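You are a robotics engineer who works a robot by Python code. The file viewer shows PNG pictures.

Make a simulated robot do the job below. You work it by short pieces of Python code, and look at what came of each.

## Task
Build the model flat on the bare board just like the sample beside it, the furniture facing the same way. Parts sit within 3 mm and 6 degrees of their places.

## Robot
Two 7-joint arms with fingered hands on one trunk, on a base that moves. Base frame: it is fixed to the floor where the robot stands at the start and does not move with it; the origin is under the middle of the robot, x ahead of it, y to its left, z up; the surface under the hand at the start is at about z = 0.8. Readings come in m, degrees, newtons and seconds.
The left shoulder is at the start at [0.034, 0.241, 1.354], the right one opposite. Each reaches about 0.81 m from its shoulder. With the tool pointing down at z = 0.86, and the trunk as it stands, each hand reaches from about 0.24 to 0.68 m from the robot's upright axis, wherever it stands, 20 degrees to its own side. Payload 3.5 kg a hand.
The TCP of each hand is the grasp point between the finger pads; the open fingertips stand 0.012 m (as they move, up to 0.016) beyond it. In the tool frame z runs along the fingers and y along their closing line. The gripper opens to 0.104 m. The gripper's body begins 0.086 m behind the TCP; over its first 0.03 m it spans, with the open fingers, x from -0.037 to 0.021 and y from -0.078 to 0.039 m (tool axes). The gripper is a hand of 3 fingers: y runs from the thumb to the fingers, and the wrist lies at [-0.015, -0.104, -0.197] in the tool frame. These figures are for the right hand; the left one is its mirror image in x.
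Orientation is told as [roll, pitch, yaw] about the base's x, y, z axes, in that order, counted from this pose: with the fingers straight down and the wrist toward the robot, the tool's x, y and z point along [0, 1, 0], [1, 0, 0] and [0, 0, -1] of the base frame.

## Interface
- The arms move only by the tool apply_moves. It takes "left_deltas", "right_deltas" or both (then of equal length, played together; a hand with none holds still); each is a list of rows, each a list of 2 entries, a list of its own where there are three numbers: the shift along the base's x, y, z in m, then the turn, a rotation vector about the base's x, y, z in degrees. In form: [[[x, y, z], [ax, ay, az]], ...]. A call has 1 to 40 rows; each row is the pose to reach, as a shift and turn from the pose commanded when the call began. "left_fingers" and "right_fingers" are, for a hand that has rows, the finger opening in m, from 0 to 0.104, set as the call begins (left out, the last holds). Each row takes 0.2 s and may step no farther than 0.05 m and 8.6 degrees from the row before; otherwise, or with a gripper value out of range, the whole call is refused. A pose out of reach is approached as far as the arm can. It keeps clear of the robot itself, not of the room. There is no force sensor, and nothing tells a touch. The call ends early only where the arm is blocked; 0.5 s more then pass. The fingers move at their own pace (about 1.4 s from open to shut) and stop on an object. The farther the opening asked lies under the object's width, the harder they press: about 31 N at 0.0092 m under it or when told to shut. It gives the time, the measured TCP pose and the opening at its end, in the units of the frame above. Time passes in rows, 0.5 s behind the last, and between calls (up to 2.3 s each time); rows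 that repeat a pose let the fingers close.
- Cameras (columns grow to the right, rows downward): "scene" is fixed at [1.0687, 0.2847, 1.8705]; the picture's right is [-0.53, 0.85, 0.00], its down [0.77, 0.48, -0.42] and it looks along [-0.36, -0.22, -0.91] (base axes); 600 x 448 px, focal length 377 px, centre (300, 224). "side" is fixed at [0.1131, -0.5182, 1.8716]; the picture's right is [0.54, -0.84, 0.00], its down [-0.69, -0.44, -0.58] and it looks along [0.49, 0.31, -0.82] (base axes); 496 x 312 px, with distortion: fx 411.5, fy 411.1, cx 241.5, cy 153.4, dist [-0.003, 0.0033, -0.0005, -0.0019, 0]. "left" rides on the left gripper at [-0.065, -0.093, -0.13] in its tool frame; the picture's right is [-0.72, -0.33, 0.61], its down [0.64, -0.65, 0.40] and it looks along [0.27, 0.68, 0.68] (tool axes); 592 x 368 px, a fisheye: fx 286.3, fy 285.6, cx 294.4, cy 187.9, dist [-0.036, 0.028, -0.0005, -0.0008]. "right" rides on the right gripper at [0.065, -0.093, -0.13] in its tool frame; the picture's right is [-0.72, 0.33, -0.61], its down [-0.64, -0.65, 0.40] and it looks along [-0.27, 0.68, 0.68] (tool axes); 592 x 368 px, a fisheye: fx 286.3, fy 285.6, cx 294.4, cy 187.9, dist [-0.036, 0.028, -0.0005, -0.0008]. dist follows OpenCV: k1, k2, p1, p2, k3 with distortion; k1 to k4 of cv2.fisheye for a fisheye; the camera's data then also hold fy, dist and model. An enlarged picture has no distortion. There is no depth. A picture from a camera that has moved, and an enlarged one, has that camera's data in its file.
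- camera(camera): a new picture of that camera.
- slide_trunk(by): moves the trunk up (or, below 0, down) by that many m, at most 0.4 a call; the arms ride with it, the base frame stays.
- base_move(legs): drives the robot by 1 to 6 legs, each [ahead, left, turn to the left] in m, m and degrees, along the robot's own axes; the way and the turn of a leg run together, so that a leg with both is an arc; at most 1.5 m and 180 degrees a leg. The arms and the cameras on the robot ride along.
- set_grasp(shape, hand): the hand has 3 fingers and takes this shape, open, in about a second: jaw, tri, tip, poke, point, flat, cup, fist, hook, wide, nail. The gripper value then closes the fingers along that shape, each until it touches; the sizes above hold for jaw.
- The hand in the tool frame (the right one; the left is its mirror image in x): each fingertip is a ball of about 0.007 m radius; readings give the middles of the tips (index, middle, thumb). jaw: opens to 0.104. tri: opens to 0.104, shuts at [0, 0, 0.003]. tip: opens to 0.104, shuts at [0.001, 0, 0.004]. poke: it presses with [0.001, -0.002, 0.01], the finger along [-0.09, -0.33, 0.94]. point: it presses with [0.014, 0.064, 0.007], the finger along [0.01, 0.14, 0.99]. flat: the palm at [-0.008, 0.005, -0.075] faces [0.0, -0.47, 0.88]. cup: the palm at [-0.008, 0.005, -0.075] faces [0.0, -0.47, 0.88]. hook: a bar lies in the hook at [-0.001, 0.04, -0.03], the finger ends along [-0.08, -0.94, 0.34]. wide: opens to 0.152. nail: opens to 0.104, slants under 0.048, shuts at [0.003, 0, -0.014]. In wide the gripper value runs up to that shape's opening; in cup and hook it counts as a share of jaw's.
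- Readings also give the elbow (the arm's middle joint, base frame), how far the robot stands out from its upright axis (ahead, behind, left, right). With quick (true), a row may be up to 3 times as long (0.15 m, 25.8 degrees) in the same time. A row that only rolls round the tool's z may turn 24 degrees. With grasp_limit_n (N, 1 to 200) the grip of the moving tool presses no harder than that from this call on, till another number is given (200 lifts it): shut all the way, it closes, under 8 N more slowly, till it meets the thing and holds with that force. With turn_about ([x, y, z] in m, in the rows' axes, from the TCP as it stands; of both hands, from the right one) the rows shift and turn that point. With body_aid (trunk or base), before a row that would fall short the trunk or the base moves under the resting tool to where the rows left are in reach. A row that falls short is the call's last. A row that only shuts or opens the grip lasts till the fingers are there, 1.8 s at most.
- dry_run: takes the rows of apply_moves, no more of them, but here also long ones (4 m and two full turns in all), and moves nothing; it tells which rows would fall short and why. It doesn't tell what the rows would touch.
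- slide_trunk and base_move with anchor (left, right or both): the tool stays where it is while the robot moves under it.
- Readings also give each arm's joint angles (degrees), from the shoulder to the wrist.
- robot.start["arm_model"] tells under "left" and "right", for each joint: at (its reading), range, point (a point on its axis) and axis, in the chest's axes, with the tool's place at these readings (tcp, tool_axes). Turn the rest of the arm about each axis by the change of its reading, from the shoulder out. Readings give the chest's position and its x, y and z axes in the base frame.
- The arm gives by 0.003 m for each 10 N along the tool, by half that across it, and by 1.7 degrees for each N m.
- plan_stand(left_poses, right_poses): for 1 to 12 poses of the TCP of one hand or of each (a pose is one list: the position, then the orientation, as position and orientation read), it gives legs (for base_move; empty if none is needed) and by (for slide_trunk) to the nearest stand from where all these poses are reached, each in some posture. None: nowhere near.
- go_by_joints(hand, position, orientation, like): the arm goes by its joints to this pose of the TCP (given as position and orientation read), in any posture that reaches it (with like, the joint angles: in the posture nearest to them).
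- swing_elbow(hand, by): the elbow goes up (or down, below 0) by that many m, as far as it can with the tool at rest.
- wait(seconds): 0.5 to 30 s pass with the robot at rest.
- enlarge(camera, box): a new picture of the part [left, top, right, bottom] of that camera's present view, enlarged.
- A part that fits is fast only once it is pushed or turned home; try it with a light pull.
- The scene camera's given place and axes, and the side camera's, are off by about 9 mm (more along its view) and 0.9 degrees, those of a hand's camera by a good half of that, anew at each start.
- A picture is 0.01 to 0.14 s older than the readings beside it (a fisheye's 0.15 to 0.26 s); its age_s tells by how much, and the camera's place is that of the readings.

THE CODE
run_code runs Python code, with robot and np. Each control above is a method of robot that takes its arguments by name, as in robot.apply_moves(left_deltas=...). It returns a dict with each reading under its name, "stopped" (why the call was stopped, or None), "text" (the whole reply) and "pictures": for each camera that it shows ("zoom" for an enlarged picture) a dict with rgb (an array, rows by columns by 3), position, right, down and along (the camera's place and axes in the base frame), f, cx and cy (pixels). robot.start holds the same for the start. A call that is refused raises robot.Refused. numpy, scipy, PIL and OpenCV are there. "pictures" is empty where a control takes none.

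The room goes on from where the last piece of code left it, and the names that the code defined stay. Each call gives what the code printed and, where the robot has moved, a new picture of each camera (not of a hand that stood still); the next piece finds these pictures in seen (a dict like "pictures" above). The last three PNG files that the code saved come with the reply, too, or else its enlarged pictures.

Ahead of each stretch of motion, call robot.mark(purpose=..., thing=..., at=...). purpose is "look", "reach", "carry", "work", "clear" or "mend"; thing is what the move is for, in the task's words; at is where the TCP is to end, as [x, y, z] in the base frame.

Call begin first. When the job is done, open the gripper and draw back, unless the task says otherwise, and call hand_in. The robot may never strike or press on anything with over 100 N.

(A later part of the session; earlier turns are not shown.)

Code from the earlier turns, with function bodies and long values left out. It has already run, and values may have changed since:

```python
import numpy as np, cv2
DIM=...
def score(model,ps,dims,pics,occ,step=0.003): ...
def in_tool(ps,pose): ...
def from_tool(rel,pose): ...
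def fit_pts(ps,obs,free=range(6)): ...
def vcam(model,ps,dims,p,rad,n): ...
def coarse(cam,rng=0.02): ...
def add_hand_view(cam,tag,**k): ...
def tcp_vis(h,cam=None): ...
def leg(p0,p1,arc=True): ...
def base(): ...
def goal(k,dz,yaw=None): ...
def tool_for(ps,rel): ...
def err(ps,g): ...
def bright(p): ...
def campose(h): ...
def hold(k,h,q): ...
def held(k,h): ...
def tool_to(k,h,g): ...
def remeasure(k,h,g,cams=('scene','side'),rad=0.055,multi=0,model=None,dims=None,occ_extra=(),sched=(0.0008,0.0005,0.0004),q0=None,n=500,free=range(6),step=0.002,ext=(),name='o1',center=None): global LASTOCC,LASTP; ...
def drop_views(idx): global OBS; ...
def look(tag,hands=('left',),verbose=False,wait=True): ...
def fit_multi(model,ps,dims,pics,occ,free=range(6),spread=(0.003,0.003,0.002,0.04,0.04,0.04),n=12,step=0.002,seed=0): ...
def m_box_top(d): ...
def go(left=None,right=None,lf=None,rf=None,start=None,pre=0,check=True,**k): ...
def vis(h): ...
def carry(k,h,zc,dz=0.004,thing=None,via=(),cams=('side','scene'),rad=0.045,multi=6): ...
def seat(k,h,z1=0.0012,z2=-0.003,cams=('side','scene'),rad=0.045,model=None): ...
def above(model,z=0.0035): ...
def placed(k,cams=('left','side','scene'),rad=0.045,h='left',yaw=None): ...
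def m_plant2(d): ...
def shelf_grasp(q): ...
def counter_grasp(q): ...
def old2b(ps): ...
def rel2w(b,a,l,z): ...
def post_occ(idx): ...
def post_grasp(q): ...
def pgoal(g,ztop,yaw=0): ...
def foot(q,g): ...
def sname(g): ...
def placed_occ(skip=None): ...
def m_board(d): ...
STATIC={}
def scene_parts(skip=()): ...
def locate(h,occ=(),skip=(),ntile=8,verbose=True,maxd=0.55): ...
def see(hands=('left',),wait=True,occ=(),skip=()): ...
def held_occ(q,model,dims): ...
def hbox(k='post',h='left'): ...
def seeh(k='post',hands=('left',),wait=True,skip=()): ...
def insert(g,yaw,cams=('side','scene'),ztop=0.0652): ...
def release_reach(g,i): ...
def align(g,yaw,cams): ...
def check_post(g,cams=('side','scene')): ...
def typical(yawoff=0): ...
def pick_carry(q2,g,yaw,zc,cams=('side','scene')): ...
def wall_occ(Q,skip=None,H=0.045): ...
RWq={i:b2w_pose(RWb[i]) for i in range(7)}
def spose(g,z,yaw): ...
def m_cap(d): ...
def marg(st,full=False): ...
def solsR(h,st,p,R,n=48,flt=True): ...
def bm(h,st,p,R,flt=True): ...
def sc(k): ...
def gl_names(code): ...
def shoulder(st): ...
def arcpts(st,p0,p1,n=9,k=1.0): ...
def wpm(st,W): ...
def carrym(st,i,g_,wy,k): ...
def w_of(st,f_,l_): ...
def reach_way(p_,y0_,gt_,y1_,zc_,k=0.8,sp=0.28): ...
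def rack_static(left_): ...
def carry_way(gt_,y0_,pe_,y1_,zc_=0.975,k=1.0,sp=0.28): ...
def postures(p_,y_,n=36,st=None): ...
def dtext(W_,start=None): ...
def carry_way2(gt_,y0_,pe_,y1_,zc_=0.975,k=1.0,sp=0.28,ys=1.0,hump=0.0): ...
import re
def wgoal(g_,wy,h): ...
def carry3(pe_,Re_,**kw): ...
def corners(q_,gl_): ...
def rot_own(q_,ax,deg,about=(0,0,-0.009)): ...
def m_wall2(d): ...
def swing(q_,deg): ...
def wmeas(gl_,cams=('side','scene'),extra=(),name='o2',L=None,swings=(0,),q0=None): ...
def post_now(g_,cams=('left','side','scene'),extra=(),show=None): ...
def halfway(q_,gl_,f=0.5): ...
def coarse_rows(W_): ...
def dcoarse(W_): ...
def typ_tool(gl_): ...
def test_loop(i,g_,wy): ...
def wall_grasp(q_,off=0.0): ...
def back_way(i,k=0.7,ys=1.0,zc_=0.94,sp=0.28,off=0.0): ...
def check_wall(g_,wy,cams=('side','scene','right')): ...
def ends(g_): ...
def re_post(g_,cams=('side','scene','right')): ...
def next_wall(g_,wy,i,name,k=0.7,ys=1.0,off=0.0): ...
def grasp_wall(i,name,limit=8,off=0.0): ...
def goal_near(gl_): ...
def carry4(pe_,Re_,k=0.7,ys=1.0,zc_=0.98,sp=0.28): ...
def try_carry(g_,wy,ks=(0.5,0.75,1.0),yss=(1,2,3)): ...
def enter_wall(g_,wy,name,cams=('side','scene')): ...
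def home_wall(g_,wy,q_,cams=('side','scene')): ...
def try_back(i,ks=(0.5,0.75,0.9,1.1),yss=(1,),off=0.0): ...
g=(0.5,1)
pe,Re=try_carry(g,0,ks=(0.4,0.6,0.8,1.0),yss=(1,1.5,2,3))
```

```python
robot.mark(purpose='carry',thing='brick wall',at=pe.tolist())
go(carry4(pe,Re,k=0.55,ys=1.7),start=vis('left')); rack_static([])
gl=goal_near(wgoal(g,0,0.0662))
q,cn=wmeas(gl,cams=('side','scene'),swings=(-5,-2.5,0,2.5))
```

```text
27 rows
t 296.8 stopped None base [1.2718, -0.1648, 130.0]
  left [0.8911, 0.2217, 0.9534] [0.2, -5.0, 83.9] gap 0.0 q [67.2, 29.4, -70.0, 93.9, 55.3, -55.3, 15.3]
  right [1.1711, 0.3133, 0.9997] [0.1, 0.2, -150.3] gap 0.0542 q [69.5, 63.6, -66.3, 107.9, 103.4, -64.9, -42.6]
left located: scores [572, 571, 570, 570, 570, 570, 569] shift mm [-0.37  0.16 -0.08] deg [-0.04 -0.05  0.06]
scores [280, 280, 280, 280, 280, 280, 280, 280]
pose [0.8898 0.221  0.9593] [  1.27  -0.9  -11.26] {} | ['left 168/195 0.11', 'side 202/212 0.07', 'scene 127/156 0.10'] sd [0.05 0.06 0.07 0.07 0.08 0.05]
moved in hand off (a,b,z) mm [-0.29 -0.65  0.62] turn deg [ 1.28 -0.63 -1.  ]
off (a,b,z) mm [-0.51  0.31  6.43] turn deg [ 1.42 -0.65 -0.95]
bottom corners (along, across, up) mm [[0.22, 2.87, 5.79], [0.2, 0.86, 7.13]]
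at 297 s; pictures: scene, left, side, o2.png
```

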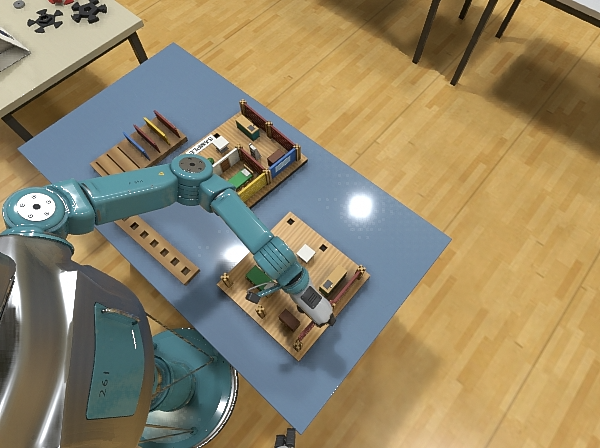

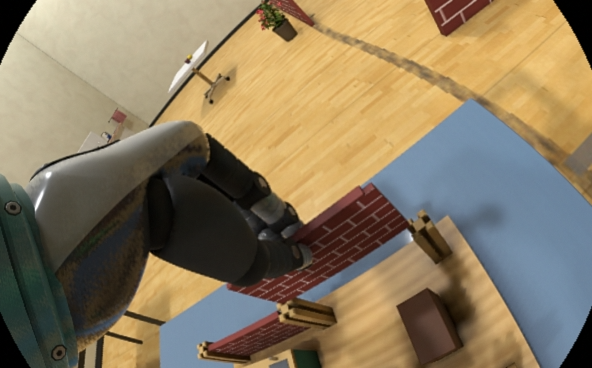

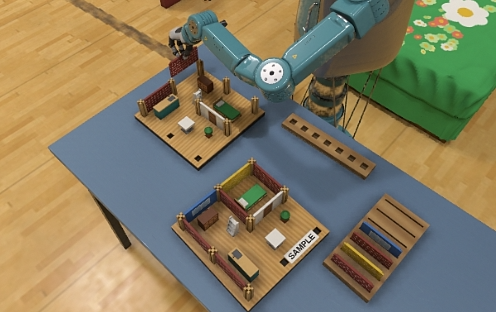

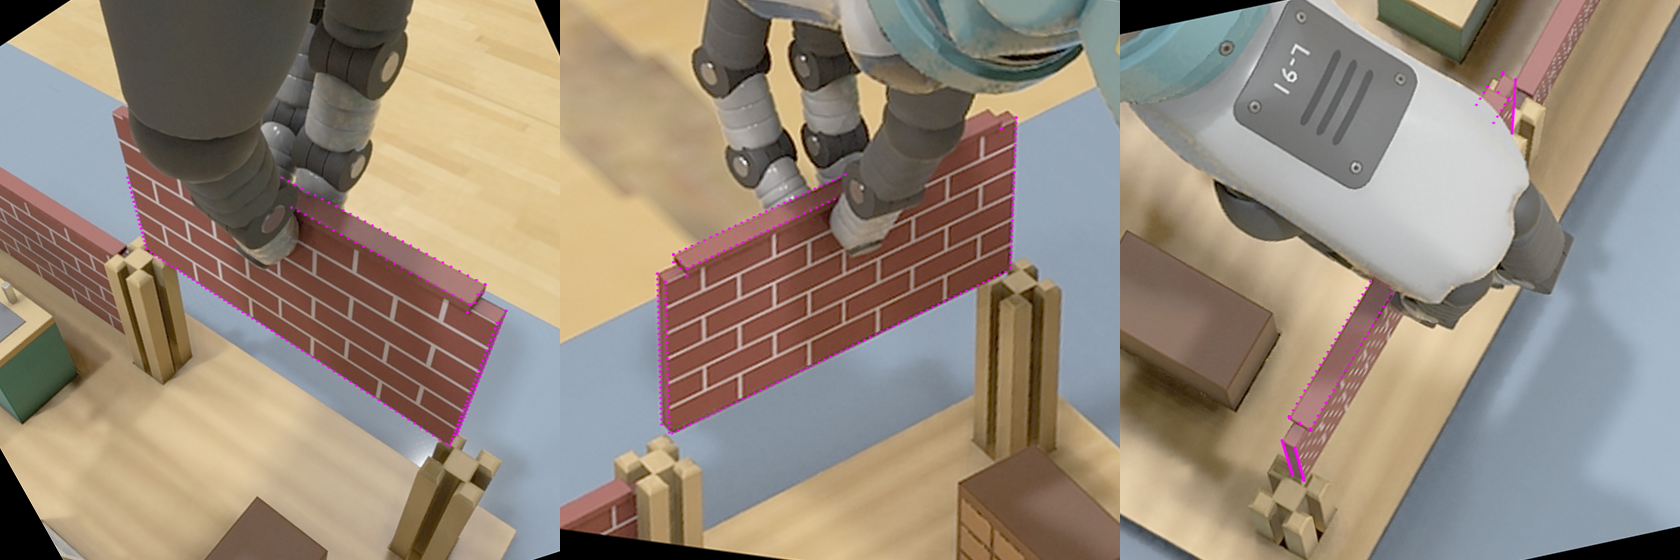

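```python
q,cn=enter_wall(g,0,'brick wall')
```

```text
5 rows
t 298.5 stopped None base [1.2718, -0.1648, 130.0]
  left [0.8903, 0.2211, 0.9414] [0.6, -3.5, 84.8] gap 0.0 q [66.8, 28.4, -70.8, 92.6, 54.0, -56.1, 16.1]
  right [1.1711, 0.3134, 0.9997] [0.1, 0.2, -150.3] gap 0.0542 q [69.5, 63.6, -66.3, 107.9, 103.4, -64.9, -42.6]
left located: scores [477, 477, 477, 477, 477, 463, 256] shift mm [-0.58 -0.02 -1.59] deg [ 0.01 -0.    0.02]
scores [257, 257]
pose [0.8895 0.2206 0.9478] [ -0.19  -0.34 -10.43] {} | ['left 159/191 0.05', 'side 197/206 0.05', 'scene 94/153 0.12'] sd [0.05 0.05 0.07 0.06 0.08 0.06]
moved in hand off (a,b,z) mm [-0.02  0.    0.07] turn deg [ 0.13 -0.01  0.03]
off (a,b,z) mm [-0.71 -0.11 -5.07] turn deg [-0.12 -0.37 -0.13]
bottom corners (along, across, up) mm [[-0.3, -0.11, -5.45], [-0.31, -0.37, -4.68]]
at 299 s; pictures: scene, left, side, o2.png
```

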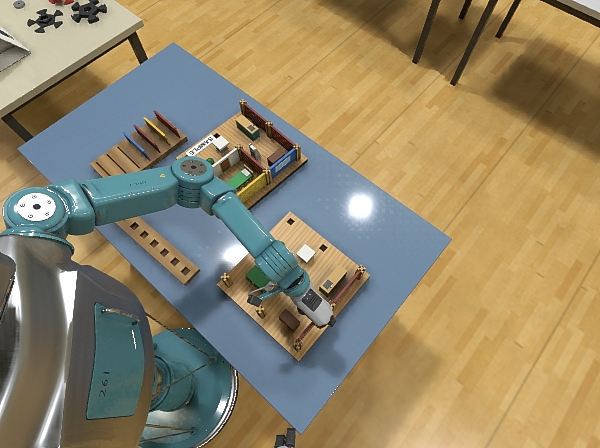

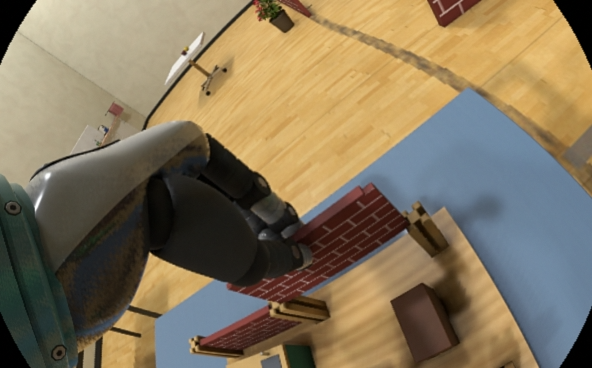

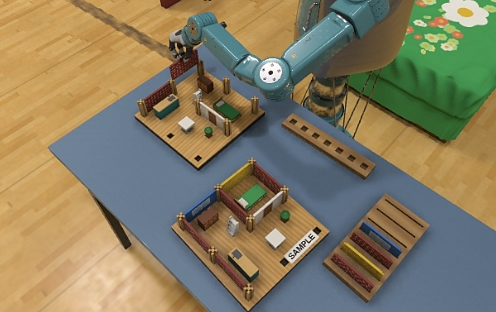

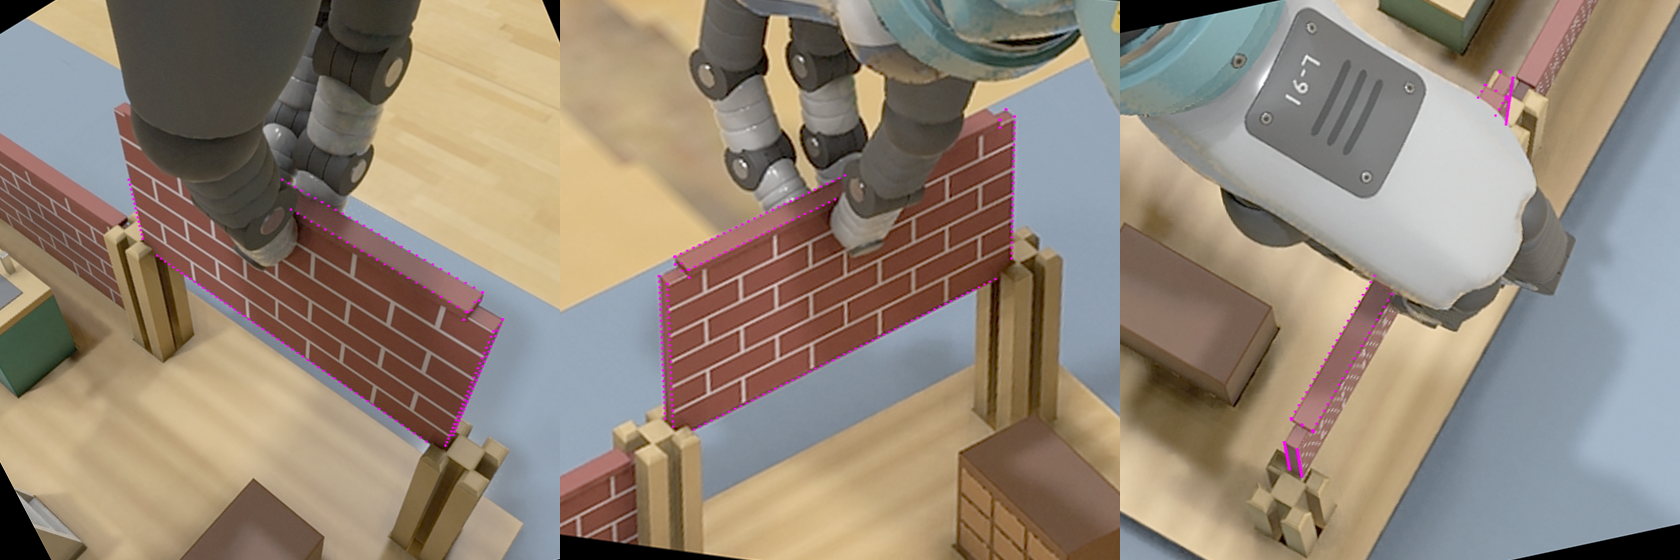

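```python
q,cn=home_wall(g,0,q)
try_back(3,yss=(1,0.6))
```

```text
9 rows
t 301.1 stopped None base [1.2718, -0.1648, 130.0]
  left [0.8923, 0.2212, 0.8801] [0.9, -3.9, 84.7] gap 0.0 q [60.9, 26.6, -72.5, 87.0, 49.3, -48.8, 14.1]
  right [1.1713, 0.3132, 0.9998] [0.1, 0.2, -150.3] gap 0.0542 q [69.5, 63.6, -66.3, 107.9, 103.4, -64.9, -42.6]
left located: scores [396, 393, 392, 392, 391, 391, 391] shift mm [-0.04 -0.06 -0.6 ] deg [-0.07  0.01 -0.01]
scores [155, 153]
pose [0.891  0.2212 0.8866] [ -0.51   0.22 -10.24] {} | ['left 105/114 0.03', 'side 112/115 0.04', 'scene 45/64 0.16'] sd [0.14 0.08 0.1  0.07 0.16 0.12]
moved in hand off (a,b,z) mm [ 0.63  0.66 -0.05] turn deg [-0.54  0.13  0.07]
off (a,b,z) mm [ 0.63  0.66 -0.05] turn deg [-0.54  0.13  0.07]
bottom corners (along, across, up) mm [[0.49, -0.01, 0.09], [0.49, 0.14, -0.18]]
0.5 [(1, 26, 'ok'), (0.6, 27, 'ok')]
0.75 [(1, 27, 'ok'), (0.6, 28, 'ok')]
0.9 [(1, 28, 'ok'), (0.6, 29, 'ok')]
1.1 [(1, 29, 'ok'), (0.6, 29, 'ok')]
at 302 s; pictures: scene, left, side, o2.png
```

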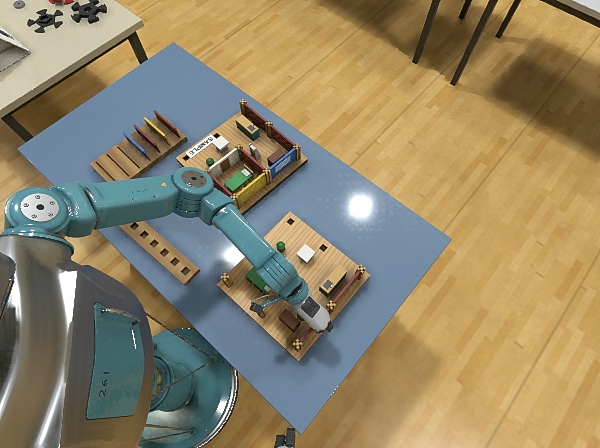

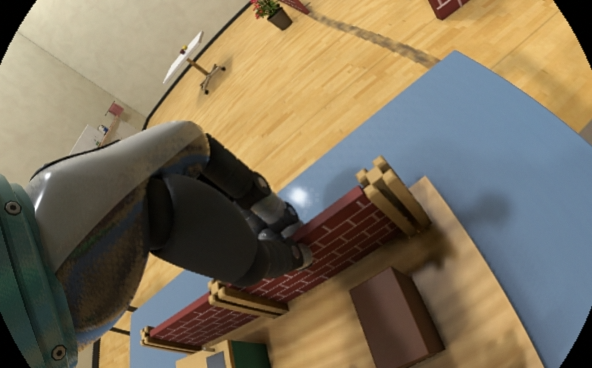

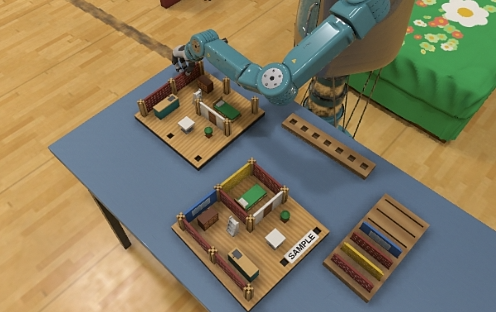

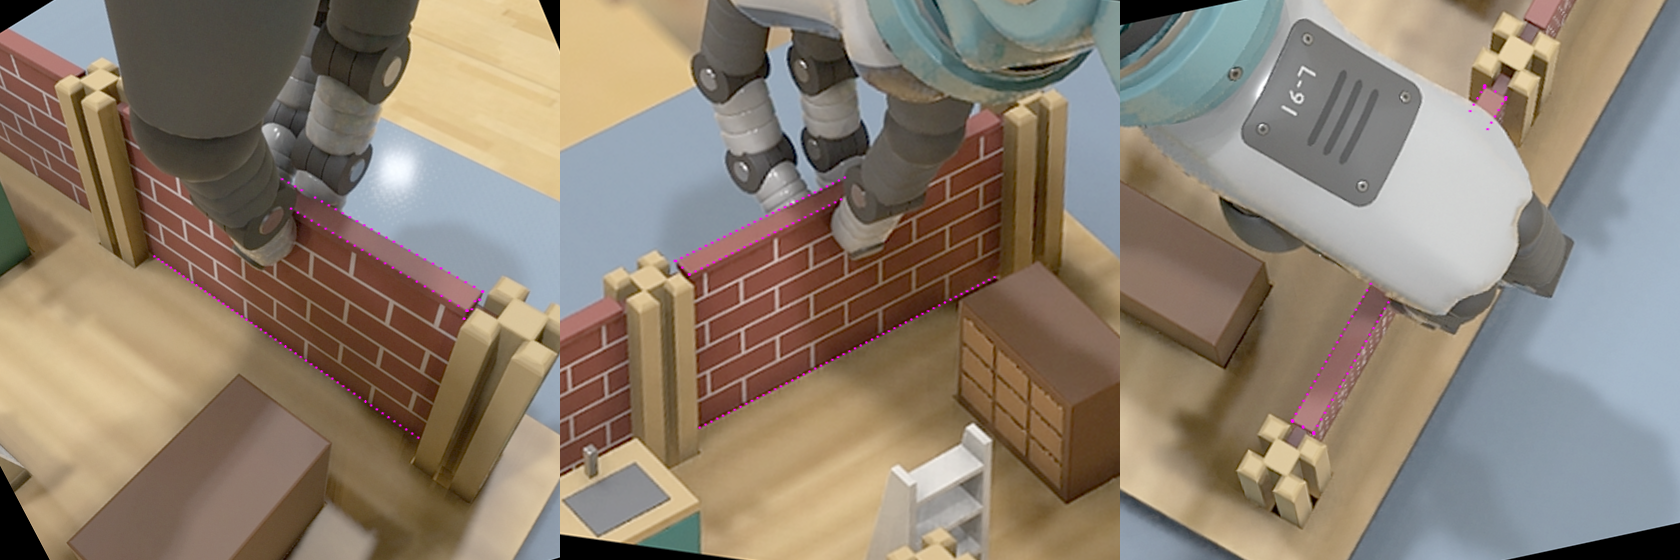

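```python
print(DIM['cab'],STATIC['cab'][2],DIM['bed'],STATIC['bed'][2],DIM['shelf'],STATIC['shelf'][2])
next_wall((0.5,1),0,3,'blue wall with the window',k=0.6)
```

```text
{'l': np.float64(0.05190006565721216), 'w': np.float64(0.027987769544100604), 'h': np.float64(0.04135252570965333)} [ 0.0954  0.0697 -0.0031  0.      0.     -1.5834] {'l': np.float64(0.0896094436175996), 'w': np.float64(0.04357529356413385), 'h': np.float64(0.011169420863139436), 't': np.float64(0.0036190479586911727), 'H': np.float64(0.03523631559014443)} [ 0.0643 -0.0647 -0.0036  0.      0.      1.5653] {'l': np.float64(0.022236751941898652), 'w': np.float64(0.02793505813035549), 'h': np.float64(0.0048267334251370295), 't': np.float64(0.0024405888887867678), 'H': np.float64(0.0624454734761214), 'top': np.float64(0.008048523967011613)} [ 0.0277  0.0404 -0.0022  0.      0.      1.5931]
t 302.9 stopped None base [1.2718, -0.1648, 130.0]
  left [0.8916, 0.2212, 0.8789] [0.9, -3.9, 84.7] gap 0.0194 q [60.8, 26.7, -72.6, 87.0, 49.3, -48.7, 14.2]
  right [1.1711, 0.3133, 0.9997] [0.1, 0.2, -150.3] gap 0.0542 q [69.5, 63.6, -66.3, 107.9, 103.4, -64.9, -42.6]
25 rows
t 308.2 stopped None base [1.2718, -0.1648, 130.0]
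  left [0.6906, -0.5743, 0.8913] [0.1, -5.2, 171.9] gap 0.0195 q [78.9, 133.6, -127.3, 92.8, 20.6, 6.3, 76.3]
  right [1.1711, 0.3133, 0.9997] [0.1, 0.2, -150.3] gap 0.0542 q [69.4, 63.5, -66.4, 107.9, 103.3, -64.8, -42.7]
right located: scores [565, 562, 561, 559, 221, 215, 209] shift mm [-0.16  0.79 -0.33] deg [-0.01 -0.18 -0.04]
scores [178, 178, 178, 178, 178, 117]
pose [0.8909 0.2203 0.8867] [  0.     0.   -10.44] {} | ['side 113/115 0.04', 'scene 113/119 0.09', 'right 76/84 0.07'] sd [0.16 0.04 0.05 0.06]
wall (0.5, 1) off (a,b,z) mm [ 0.78 -0.15  0.03] turn deg [ 0.   0.  -0.3]
scores [298, 298, 298, 298, 298, 298, 298, 227]
pose [0.8263 0.2322 0.8899] [  0.07  -0.14 -10.51] {} | ['side 244/252 0.04', 'scene 277/301 0.06', 'right 7/30 0.10'] sd [0.05 0.04 0.09 0.09 0.14 0.18]
post (0, 1) off (a,b,z) mm [0.09 0.26 0.07] turn deg [ 0.09 -0.13 -0.36]
scores [336, 336, 336, 336, 336, 336, 336, 331]
pose [0.9544 0.2089 0.8899] [ -0.06  -0.01 -10.25] {} | ['side 243/252 0.06', 'scene 87/339 0.11', 'right 277/293 0.05'] sd [0.05 0.04 0.06 0.1  0.18 0.18]
post (1, 1) off (a,b,z) mm [ 0.36 -0.09  0.02] turn deg [-0.06 -0.02 -0.1 ]
left located: scores [167, 166, 166, 166, 166, 166, 166] shift mm [ 0.37 -0.48  0.07] deg [-0.04  0.04  0.11]
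hover off [-0.5  0.3 27. ] reading [-0.4  0.3 28.3]
at 309 s; pictures: scene, left, side, o2.png
```

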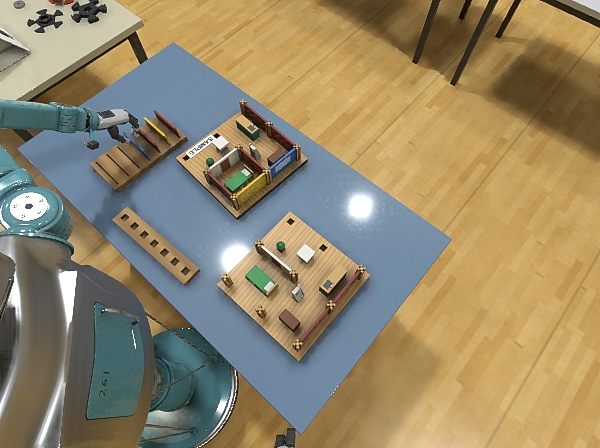

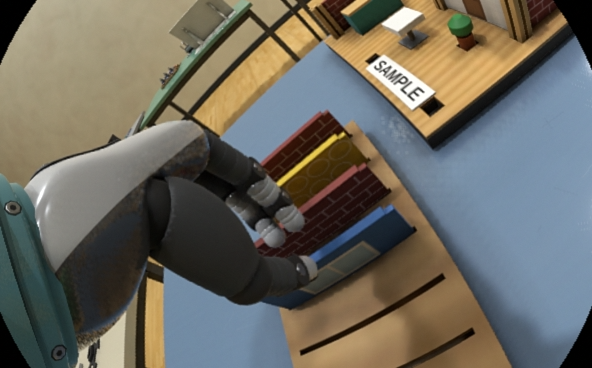

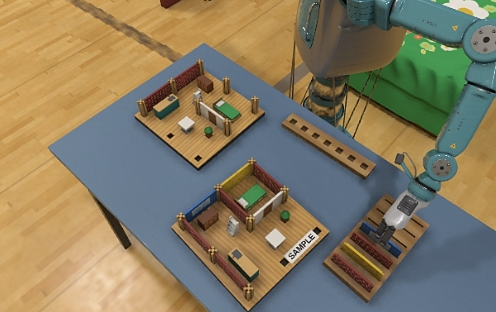

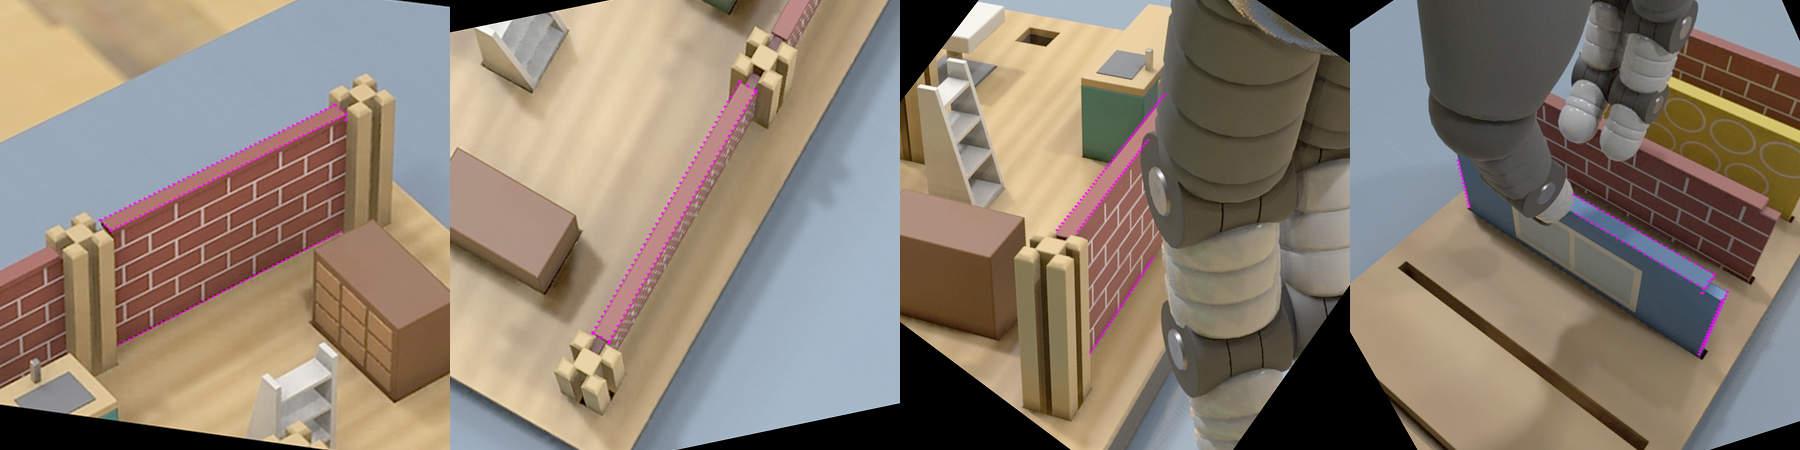

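```python
q=grasp_wall(3,'blue wall with the window')
g=(1,0.5); pe,Re=try_carry(g,90,ks=(0.5,0.7,0.9,1.1),yss=(1,))
```

```text
4 rows
t 310.0 stopped None base [1.2718, -0.1648, 130.0]
  left [0.6908, -0.5746, 0.8647] [0.2, -5.1, 172.4] gap 0.0195 q [85.7, 132.8, -132.3, 89.7, 19.9, 5.5, 74.3]
  right [1.1712, 0.3133, 0.9997] [0.1, 0.2, -150.3] gap 0.0542 q [69.4, 63.5, -66.4, 107.9, 103.3, -64.8, -42.7]
t 311.4 stopped None base [1.2718, -0.1648, 130.0]
  left [0.6908, -0.5747, 0.8644] [0.2, -5.1, 172.4] gap 0.0043 q [85.8, 132.8, -132.3, 89.7, 19.9, 5.5, 74.3]
  right [1.1711, 0.3133, 0.9997] [0.1, 0.2, -150.3] gap 0.0542 q [69.4, 63.5, -66.4, 107.9, 103.3, -64.8, -42.7]
left located: scores [124, 124, 124, 123, 123, 87, 71] shift mm [1.07 0.47 1.31] deg [0.05 0.   0.02]
[[-0.0046, 0.0064, 0.0032], [0.0109, 0.0072, 0.0038], [-0.0008, -0.0088, 0.0018]] [ 0.1 -0.9  0.4]
scores [229, 229, 229, 229, 229, 229]
pose [ 0.692  -0.5758  0.8708] [ 1.08  0.88 78.11] {} | ['left 99/106 0.05', 'side 131/136 0.09', 'scene 163/172 0.05'] sd [0.03 0.05 0.08 0.1  0.13 0.04]
off (a,b,z) mm [ 0.94 -0.55  1.18] turn deg [0.94 1.01 0.16]
[0.9418 0.1453 0.9517] [  1.2242  -4.1944 173.7575]
0.5 [(1, 30, 'ok')]
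0.7 [(1, 30, 'ok')]
0.9 [(1, 31, 'ok')]
1.1 [(1, 32, 'ok')]
at 312 s; pictures: scene, left, side, o1.png
```

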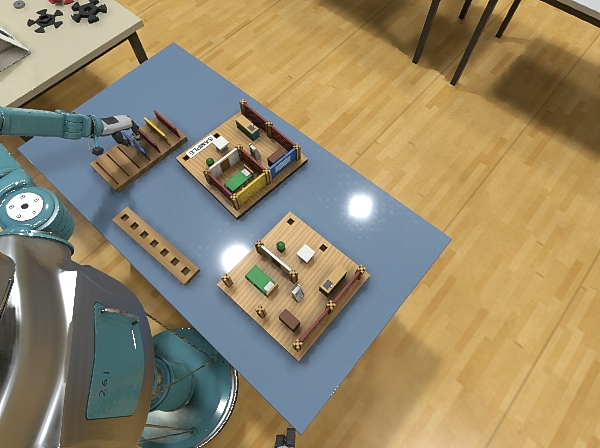

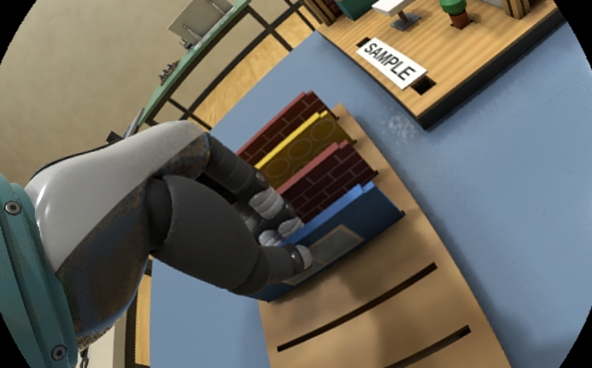

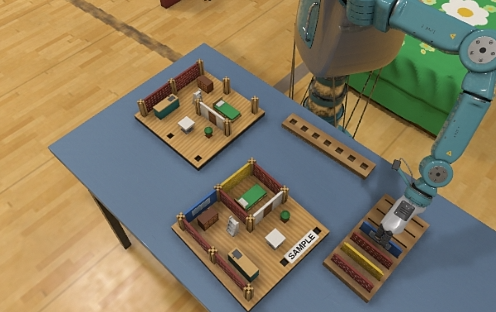

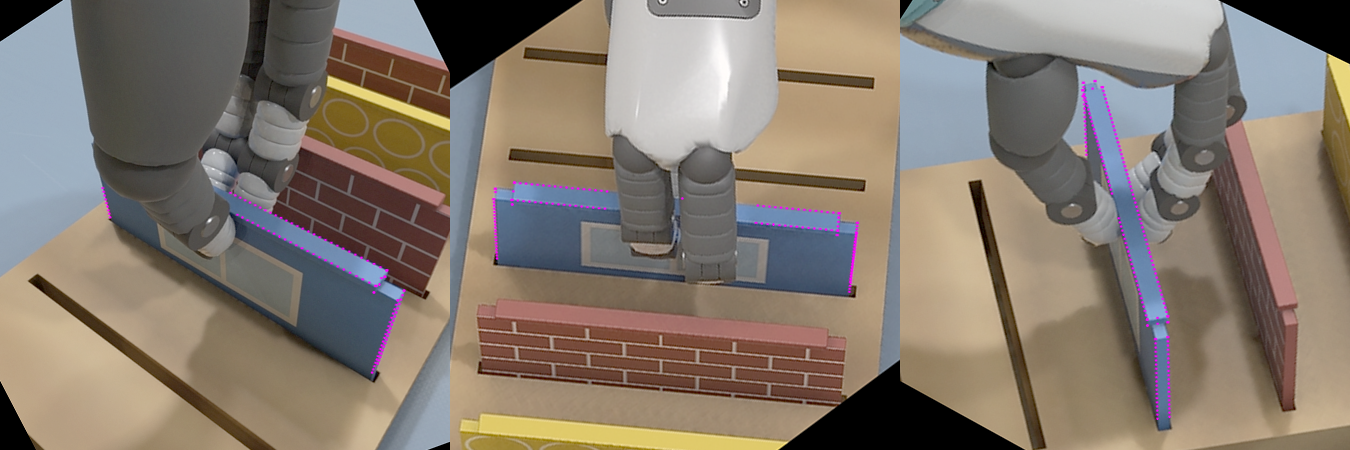

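```python
robot.mark(purpose='carry',thing='blue wall with the window',at=pe.tolist())
go(carry4(pe,Re,k=0.8),start=vis('left')); rack_static([])
gl=goal_near(wgoal(g,90,0.0662))
q,cn=wmeas(gl,cams=('side','scene'),swings=(-5,-2.5,0,2.5))
```

```text
27 rows
t 317.7 stopped None base [1.2718, -0.1648, 130.0]
  left [0.9418, 0.1449, 0.9508] [1.6, -4.1, 173.9] gap 0.0025 q [91.1, 6.9, -104.5, 101.0, 56.9, -108.6, 137.8]
  right [1.171, 0.3133, 0.9995] [0.1, 0.2, -150.3] gap 0.0542 q [69.6, 63.6, -66.2, 108.1, 103.4, -65.0, -42.5]
left located: scores [868, 868, 868, 868, 868, 864, 540] shift mm [ 0.   -1.31  0.26] deg [ 0.05 -0.02 -0.  ]
scores [292, 292, 292, 84, 81, 80, 78, 77]
pose [0.9425 0.1446 0.9586] [-1.17 -1.91 84.88] {} | ['left 195/199 0.08', 'side 198/215 0.04', 'scene 117/121 0.06'] sd [0.04 0.05 0.05 0.07 0.06 0.04]
moved in hand off (a,b,z) mm [-0.46  0.05 -0.23] turn deg [-0.55 -1.88  5.08]
off (a,b,z) mm [-0.24 -0.46  5.69] turn deg [-0.91 -2.05  5.17]
bottom corners (along, across, up) mm [[-1.09, -7.47, 6.79], [-1.6, 3.35, 4.7]]
at 318 s; pictures: scene, left, side, o2.png
```

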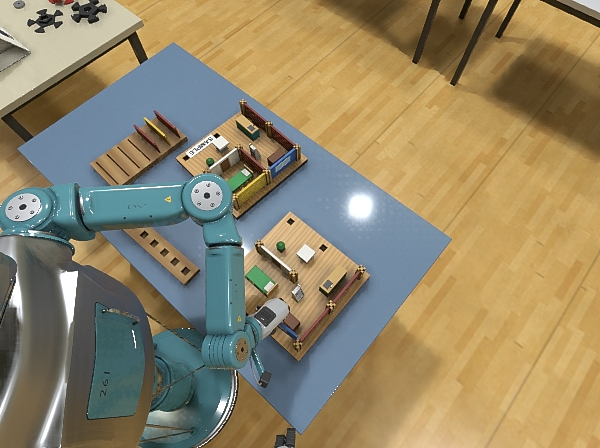

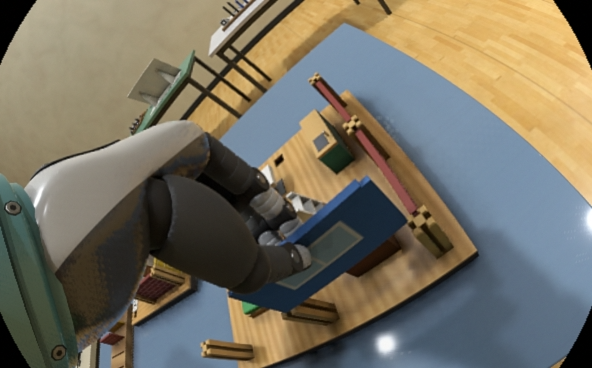

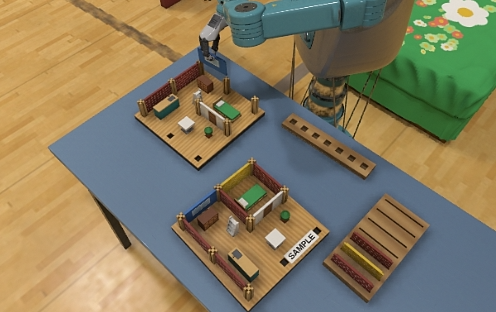

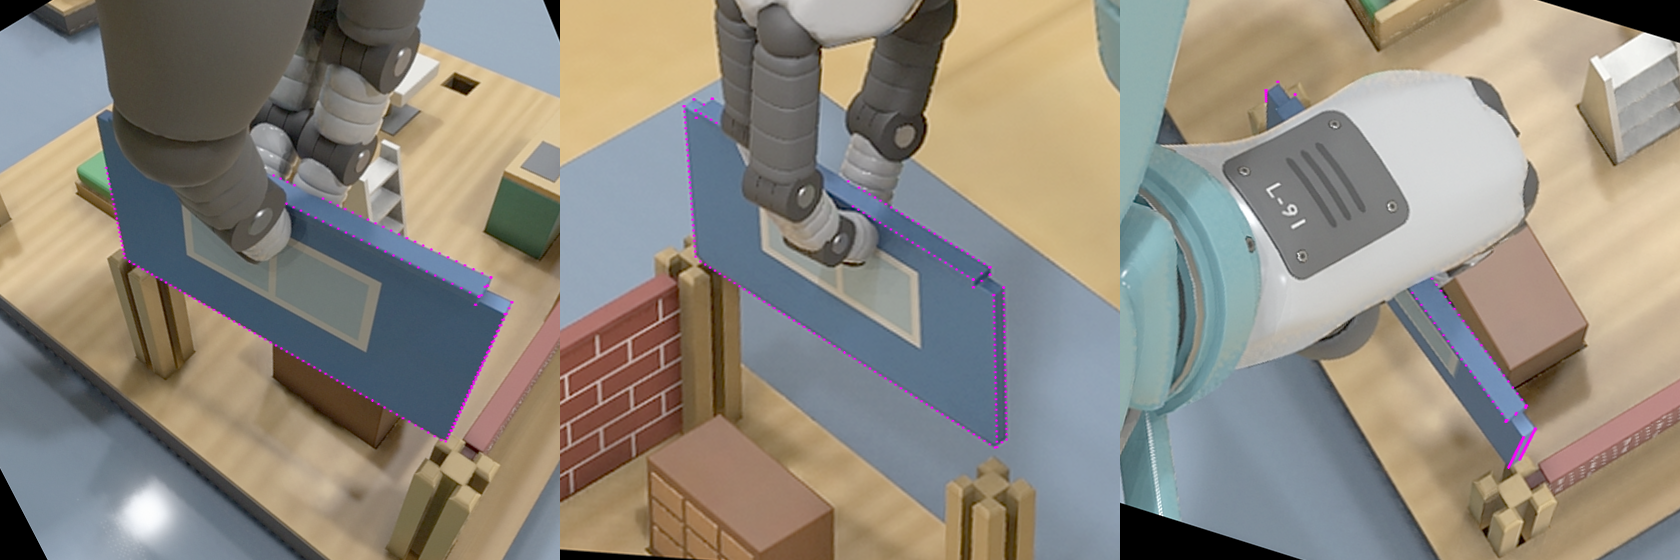

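```python
def square_wall(g_,wy,name,cams=('side','scene')):
    W_=[(*tool_to('wall','left',goal_near(wgoal(g_,wy,0.0662+0.0035))),0.015)]
    robot.mark(purpose='carry',thing=name,at=W_[-1][0].tolist())
    go(W_,start=vis('left'))
    return wmeas(goal_near(wgoal(g_,wy,0.0662)),cams=cams,swings=(-1.5,0,1.5))
q,cn=square_wall(g,90,'blue wall with the window')
```

```text
4 rows
t 319.4 stopped None base [1.2718, -0.1648, 130.0]
  left [0.9424, 0.1449, 0.9493] [0.6, -6.1, 168.5] gap 0.0025 q [91.6, 7.7, -106.7, 104.4, 52.8, -106.8, 136.5]
  right [1.1711, 0.3133, 0.9997] [0.1, 0.2, -150.3] gap 0.0542 q [69.6, 63.6, -66.2, 108.1, 103.4, -65.0, -42.5]
left located: scores [673, 673, 673, 673, 673, 673, 673] shift mm [-0.04 -0.3   1.3 ] deg [ 0.03 -0.06  0.03]
scores [257, 257, 257, 257, 257, 257, 257, 257]
pose [0.9429 0.1455 0.9558] [ 0.17 -0.08 79.54] {} | ['left 194/198 0.10', 'side 197/214 0.04', 'scene 72/118 0.05'] sd [0.04 0.05 0.06 0.08 0.07 0.04]
moved in hand off (a,b,z) mm [ 0.12 -0.07  0.15] turn deg [ 0.03 -0.02  0.04]
off (a,b,z) mm [-0.02  0.54  2.96] turn deg [ 0.18 -0.05 -0.18]
bottom corners (along, across, up) mm [[0.75, 0.15, 2.77], [0.75, -0.22, 3.15]]
at 320 s; pictures: scene, left, side, o2.png
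```

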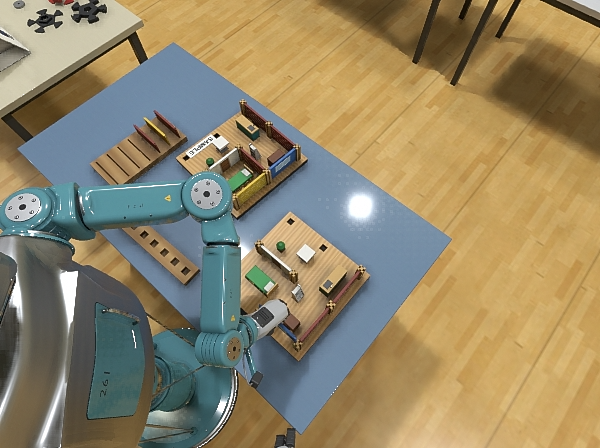

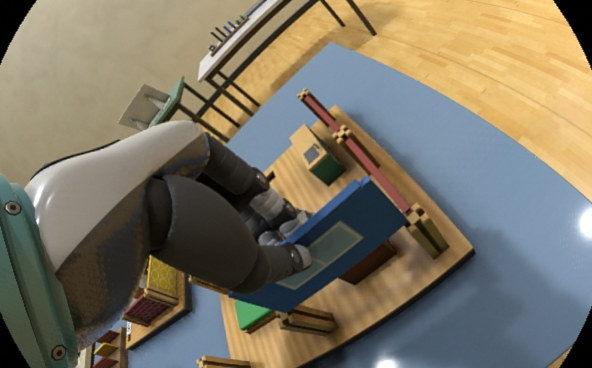

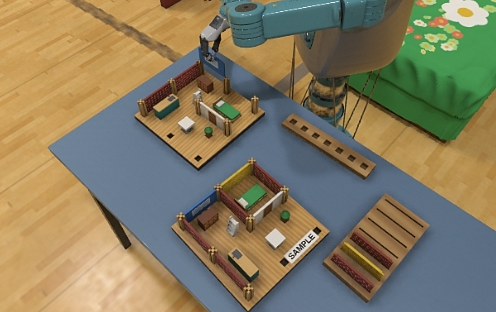

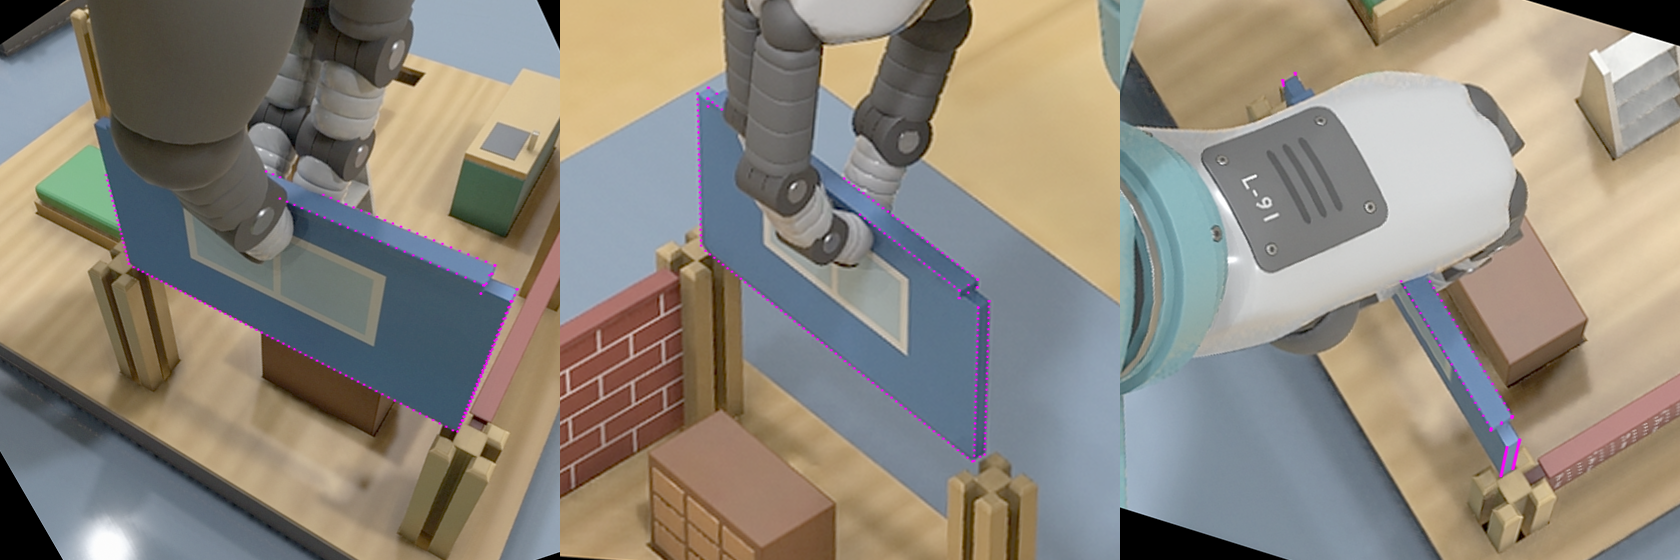

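```python
q,cn=enter_wall(g,90,'blue wall with the window')
def entered(cn_): return cn_[:,2].max()<-0.003 and np.abs(cn_[:,1]).max()<0.0018 and np.abs(cn_[:,0]).max()<0.002
if entered(cn):
    q,cn=home_wall(g,90,q); try_back(2,off=-0.006)
```

```text
4 rows
t 320.9 stopped None base [1.2718, -0.1648, 130.0]
  left [0.9412, 0.1453, 0.9421] [0.6, -6.1, 168.6] gap 0.0025 q [90.8, 7.7, -107.3, 104.0, 52.0, -106.3, 136.8]
  right [1.1711, 0.3133, 0.9997] [0.1, 0.2, -150.3] gap 0.0542 q [69.6, 63.6, -66.2, 108.1, 103.4, -65.0, -42.5]
left located: scores [665, 665, 665, 665, 664, 664, 664] shift mm [ 0.03 -0.52 -0.05] deg [ 0.09 -0.02  0.08]
scores [237, 237]
pose [0.9421 0.1447 0.9484] [ 0.04 -0.23 79.53] {} | ['left 181/192 0.07', 'side 185/205 0.09', 'scene 76/120 0.09'] sd [0.05 0.05 0.05 0.09 0.06 0.05]
moved in hand off (a,b,z) mm [-0.1   0.1  -0.01] turn deg [-0.12 -0.14 -0.05]
off (a,b,z) mm [-0.65 -0.37 -4.5 ] turn deg [ 0.08 -0.21 -0.19]
bottom corners (along, across, up) mm [[-0.29, 0.61, -4.58], [-0.29, 0.21, -4.41]]
9 rows
t 323.5 stopped None base [1.2718, -0.1648, 130.0]
  left [0.943, 0.1462, 0.8809] [0.7, -6.4, 169.0] gap 0.0026 q [84.6, 5.1, -112.8, 97.2, 46.5, -101.2, 138.6]
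  right [1.1711, 0.3134, 0.9997] [0.1, 0.2, -150.3] gap 0.0542 q [69.6, 63.6, -66.3, 108.0, 103.4, -65.0, -42.5]
left located: scores [605, 601, 596, 334, 319, 158, 98] shift mm [-1.06  0.68  1.99] deg [ 0.02  0.04 -0.1 ]
scores [122, 120]
pose [0.943  0.1458 0.8868] [-0.27  0.27 79.95] {} | ['left 100/112 0.06', 'side 71/110 0.09', 'scene 50/56 0.06'] sd [0.06 0.16 0.07 0.11 0.08 0.08]
moved in hand off (a,b,z) mm [0.   0.79 0.12] turn deg [-0.32  0.22  0.23]
off (a,b,z) mm [0.   0.79 0.12] turn deg [-0.32  0.22  0.23]
bottom corners (along, across, up) mm [[0.44, -0.01, 0.46], [0.44, 0.48, -0.21]]
0.5 [(1, 25, 'ok')]
0.75 [(1, 26, 'ok')]
0.9 [(1, 27, 'ok')]
1.1 [(1, 28, 'ok')]
at 324 s; pictures: scene, left, side, o2.png
```

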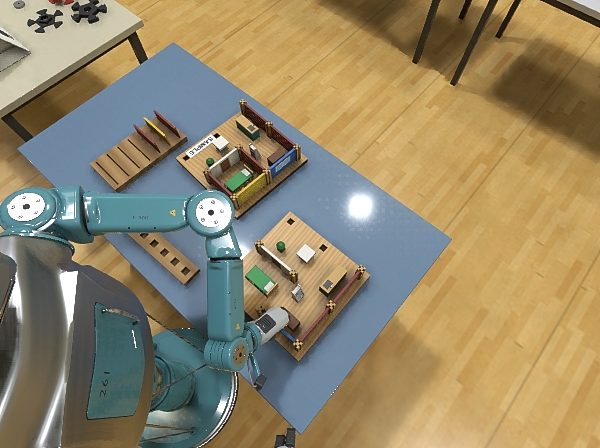

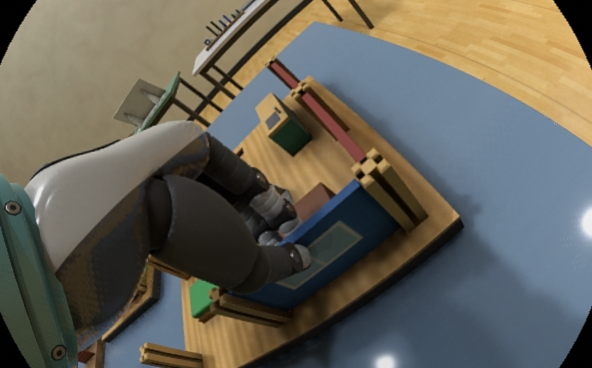

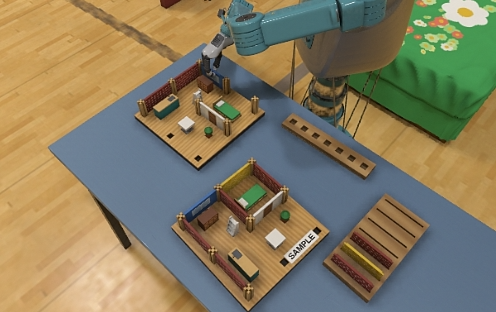

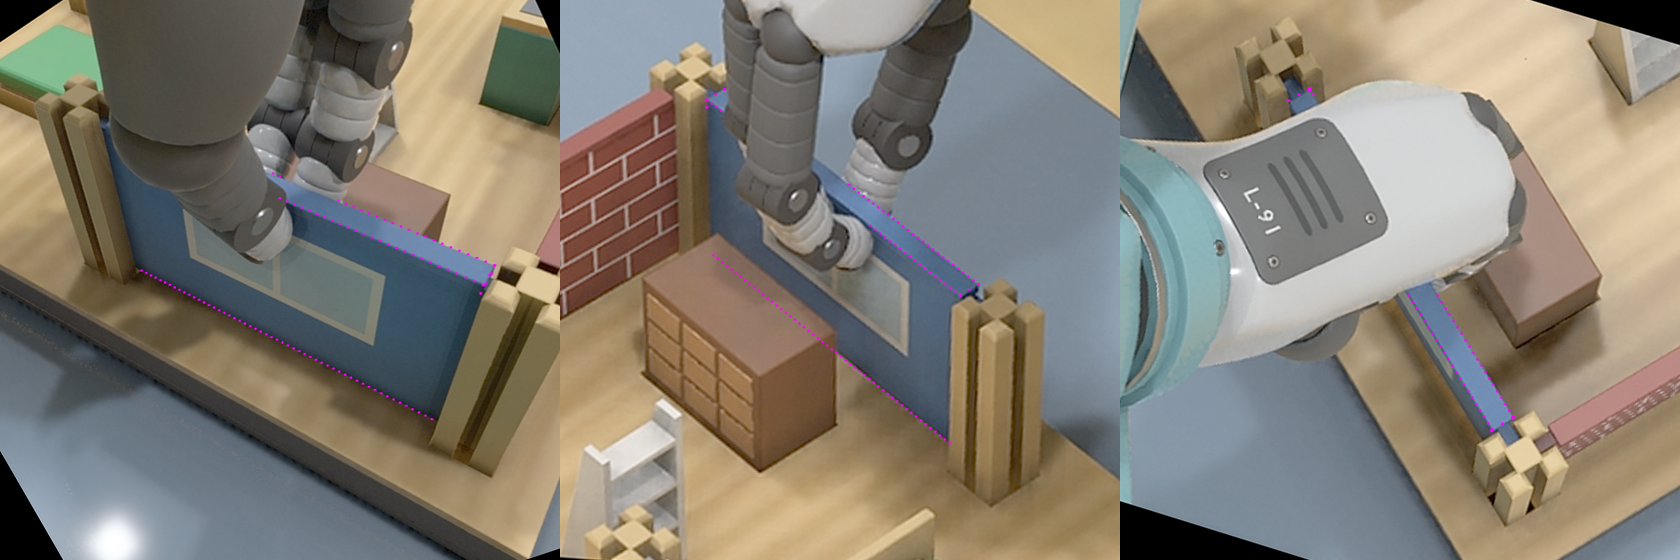

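```python
next_wall((1,0.5),90,2,'brick wall',k=0.7,off=-0.008)
```

```text
t 325.3 stopped None base [1.2718, -0.1648, 130.0]
  left [0.9424, 0.1471, 0.8796] [0.7, -6.3, 169.0] gap 0.0165 q [84.5, 5.2, -112.9, 97.2, 46.5, -101.2, 138.6]
  right [1.1711, 0.3133, 0.9997] [0.1, 0.2, -150.3] gap 0.0542 q [69.6, 63.6, -66.2, 108.0, 103.4, -65.0, -42.5]
24 rows
t 330.5 stopped None base [1.2718, -0.1648, 130.0]
  left [0.6503, -0.5566, 0.8918] [0.4, -5.3, 172.1] gap 0.0164 q [70.6, 124.6, -124.2, 89.9, 62.7, 7.5, 43.5]
  right [1.171, 0.3135, 0.9996] [0.1, 0.2, -150.3] gap 0.0542 q [69.6, 63.6, -66.3, 108.0, 103.4, -65.0, -42.5]
right located: scores [620, 617, 616, 616, 228, 227, 201] shift mm [ 0.04  0.01 -0.92] deg [ 0.06 -0.05 -0.11]
scores [162, 162, 162, 162, 162, 162]
pose [0.9428 0.146  0.8867] [ 0.    0.   79.98] {} | ['side 108/113 0.08', 'scene 110/119 0.16', 'right 109/110 0.13'] sd [0.05 0.15 0.05 0.07]
wall (1, 0.5) off (a,b,z) mm [-0.01  0.87 -0.02] turn deg [0.   0.   0.13]
scores [422, 422, 421, 421, 421, 421, 421, 421]
pose [0.9312 0.0811 0.8899] [ -0.24   0.23 -11.65] {} | ['side 290/307 0.08', 'scene 295/306 0.06', 'right 212/227 0.10'] sd [0.04 0.04 0.06 0.11 0.12 0.17]
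post (1, 0) off (a,b,z) mm [ 0.03 -0.05 -0.02] turn deg [-0.28  0.18 -1.5 ]
scores [261, 261, 261, 261, 261, 261, 259, 171]
pose [0.9543 0.209  0.8899] [ -0.31   0.38 -10.69] {} | ['side 155/198 0.11', 'scene 78/316 0.14', 'right 282/293 0.09'] sd [0.06 0.05 0.07 0.12 0.28 0.25]
post (1, 1) off (a,b,z) mm [ 0.25 -0.08  0.04] turn deg [-0.38  0.31 -0.55]
left located: scores [126, 126, 126, 126, 126, 126, 126] shift mm [ 0.44 -0.48  0.69] deg [0.01 0.11 0.01]
hover off [ 0.2 -0.4 27.1] reading [-0.2  0.8 28.5]
at 331 s; pictures: scene, left, side, o2.png
```

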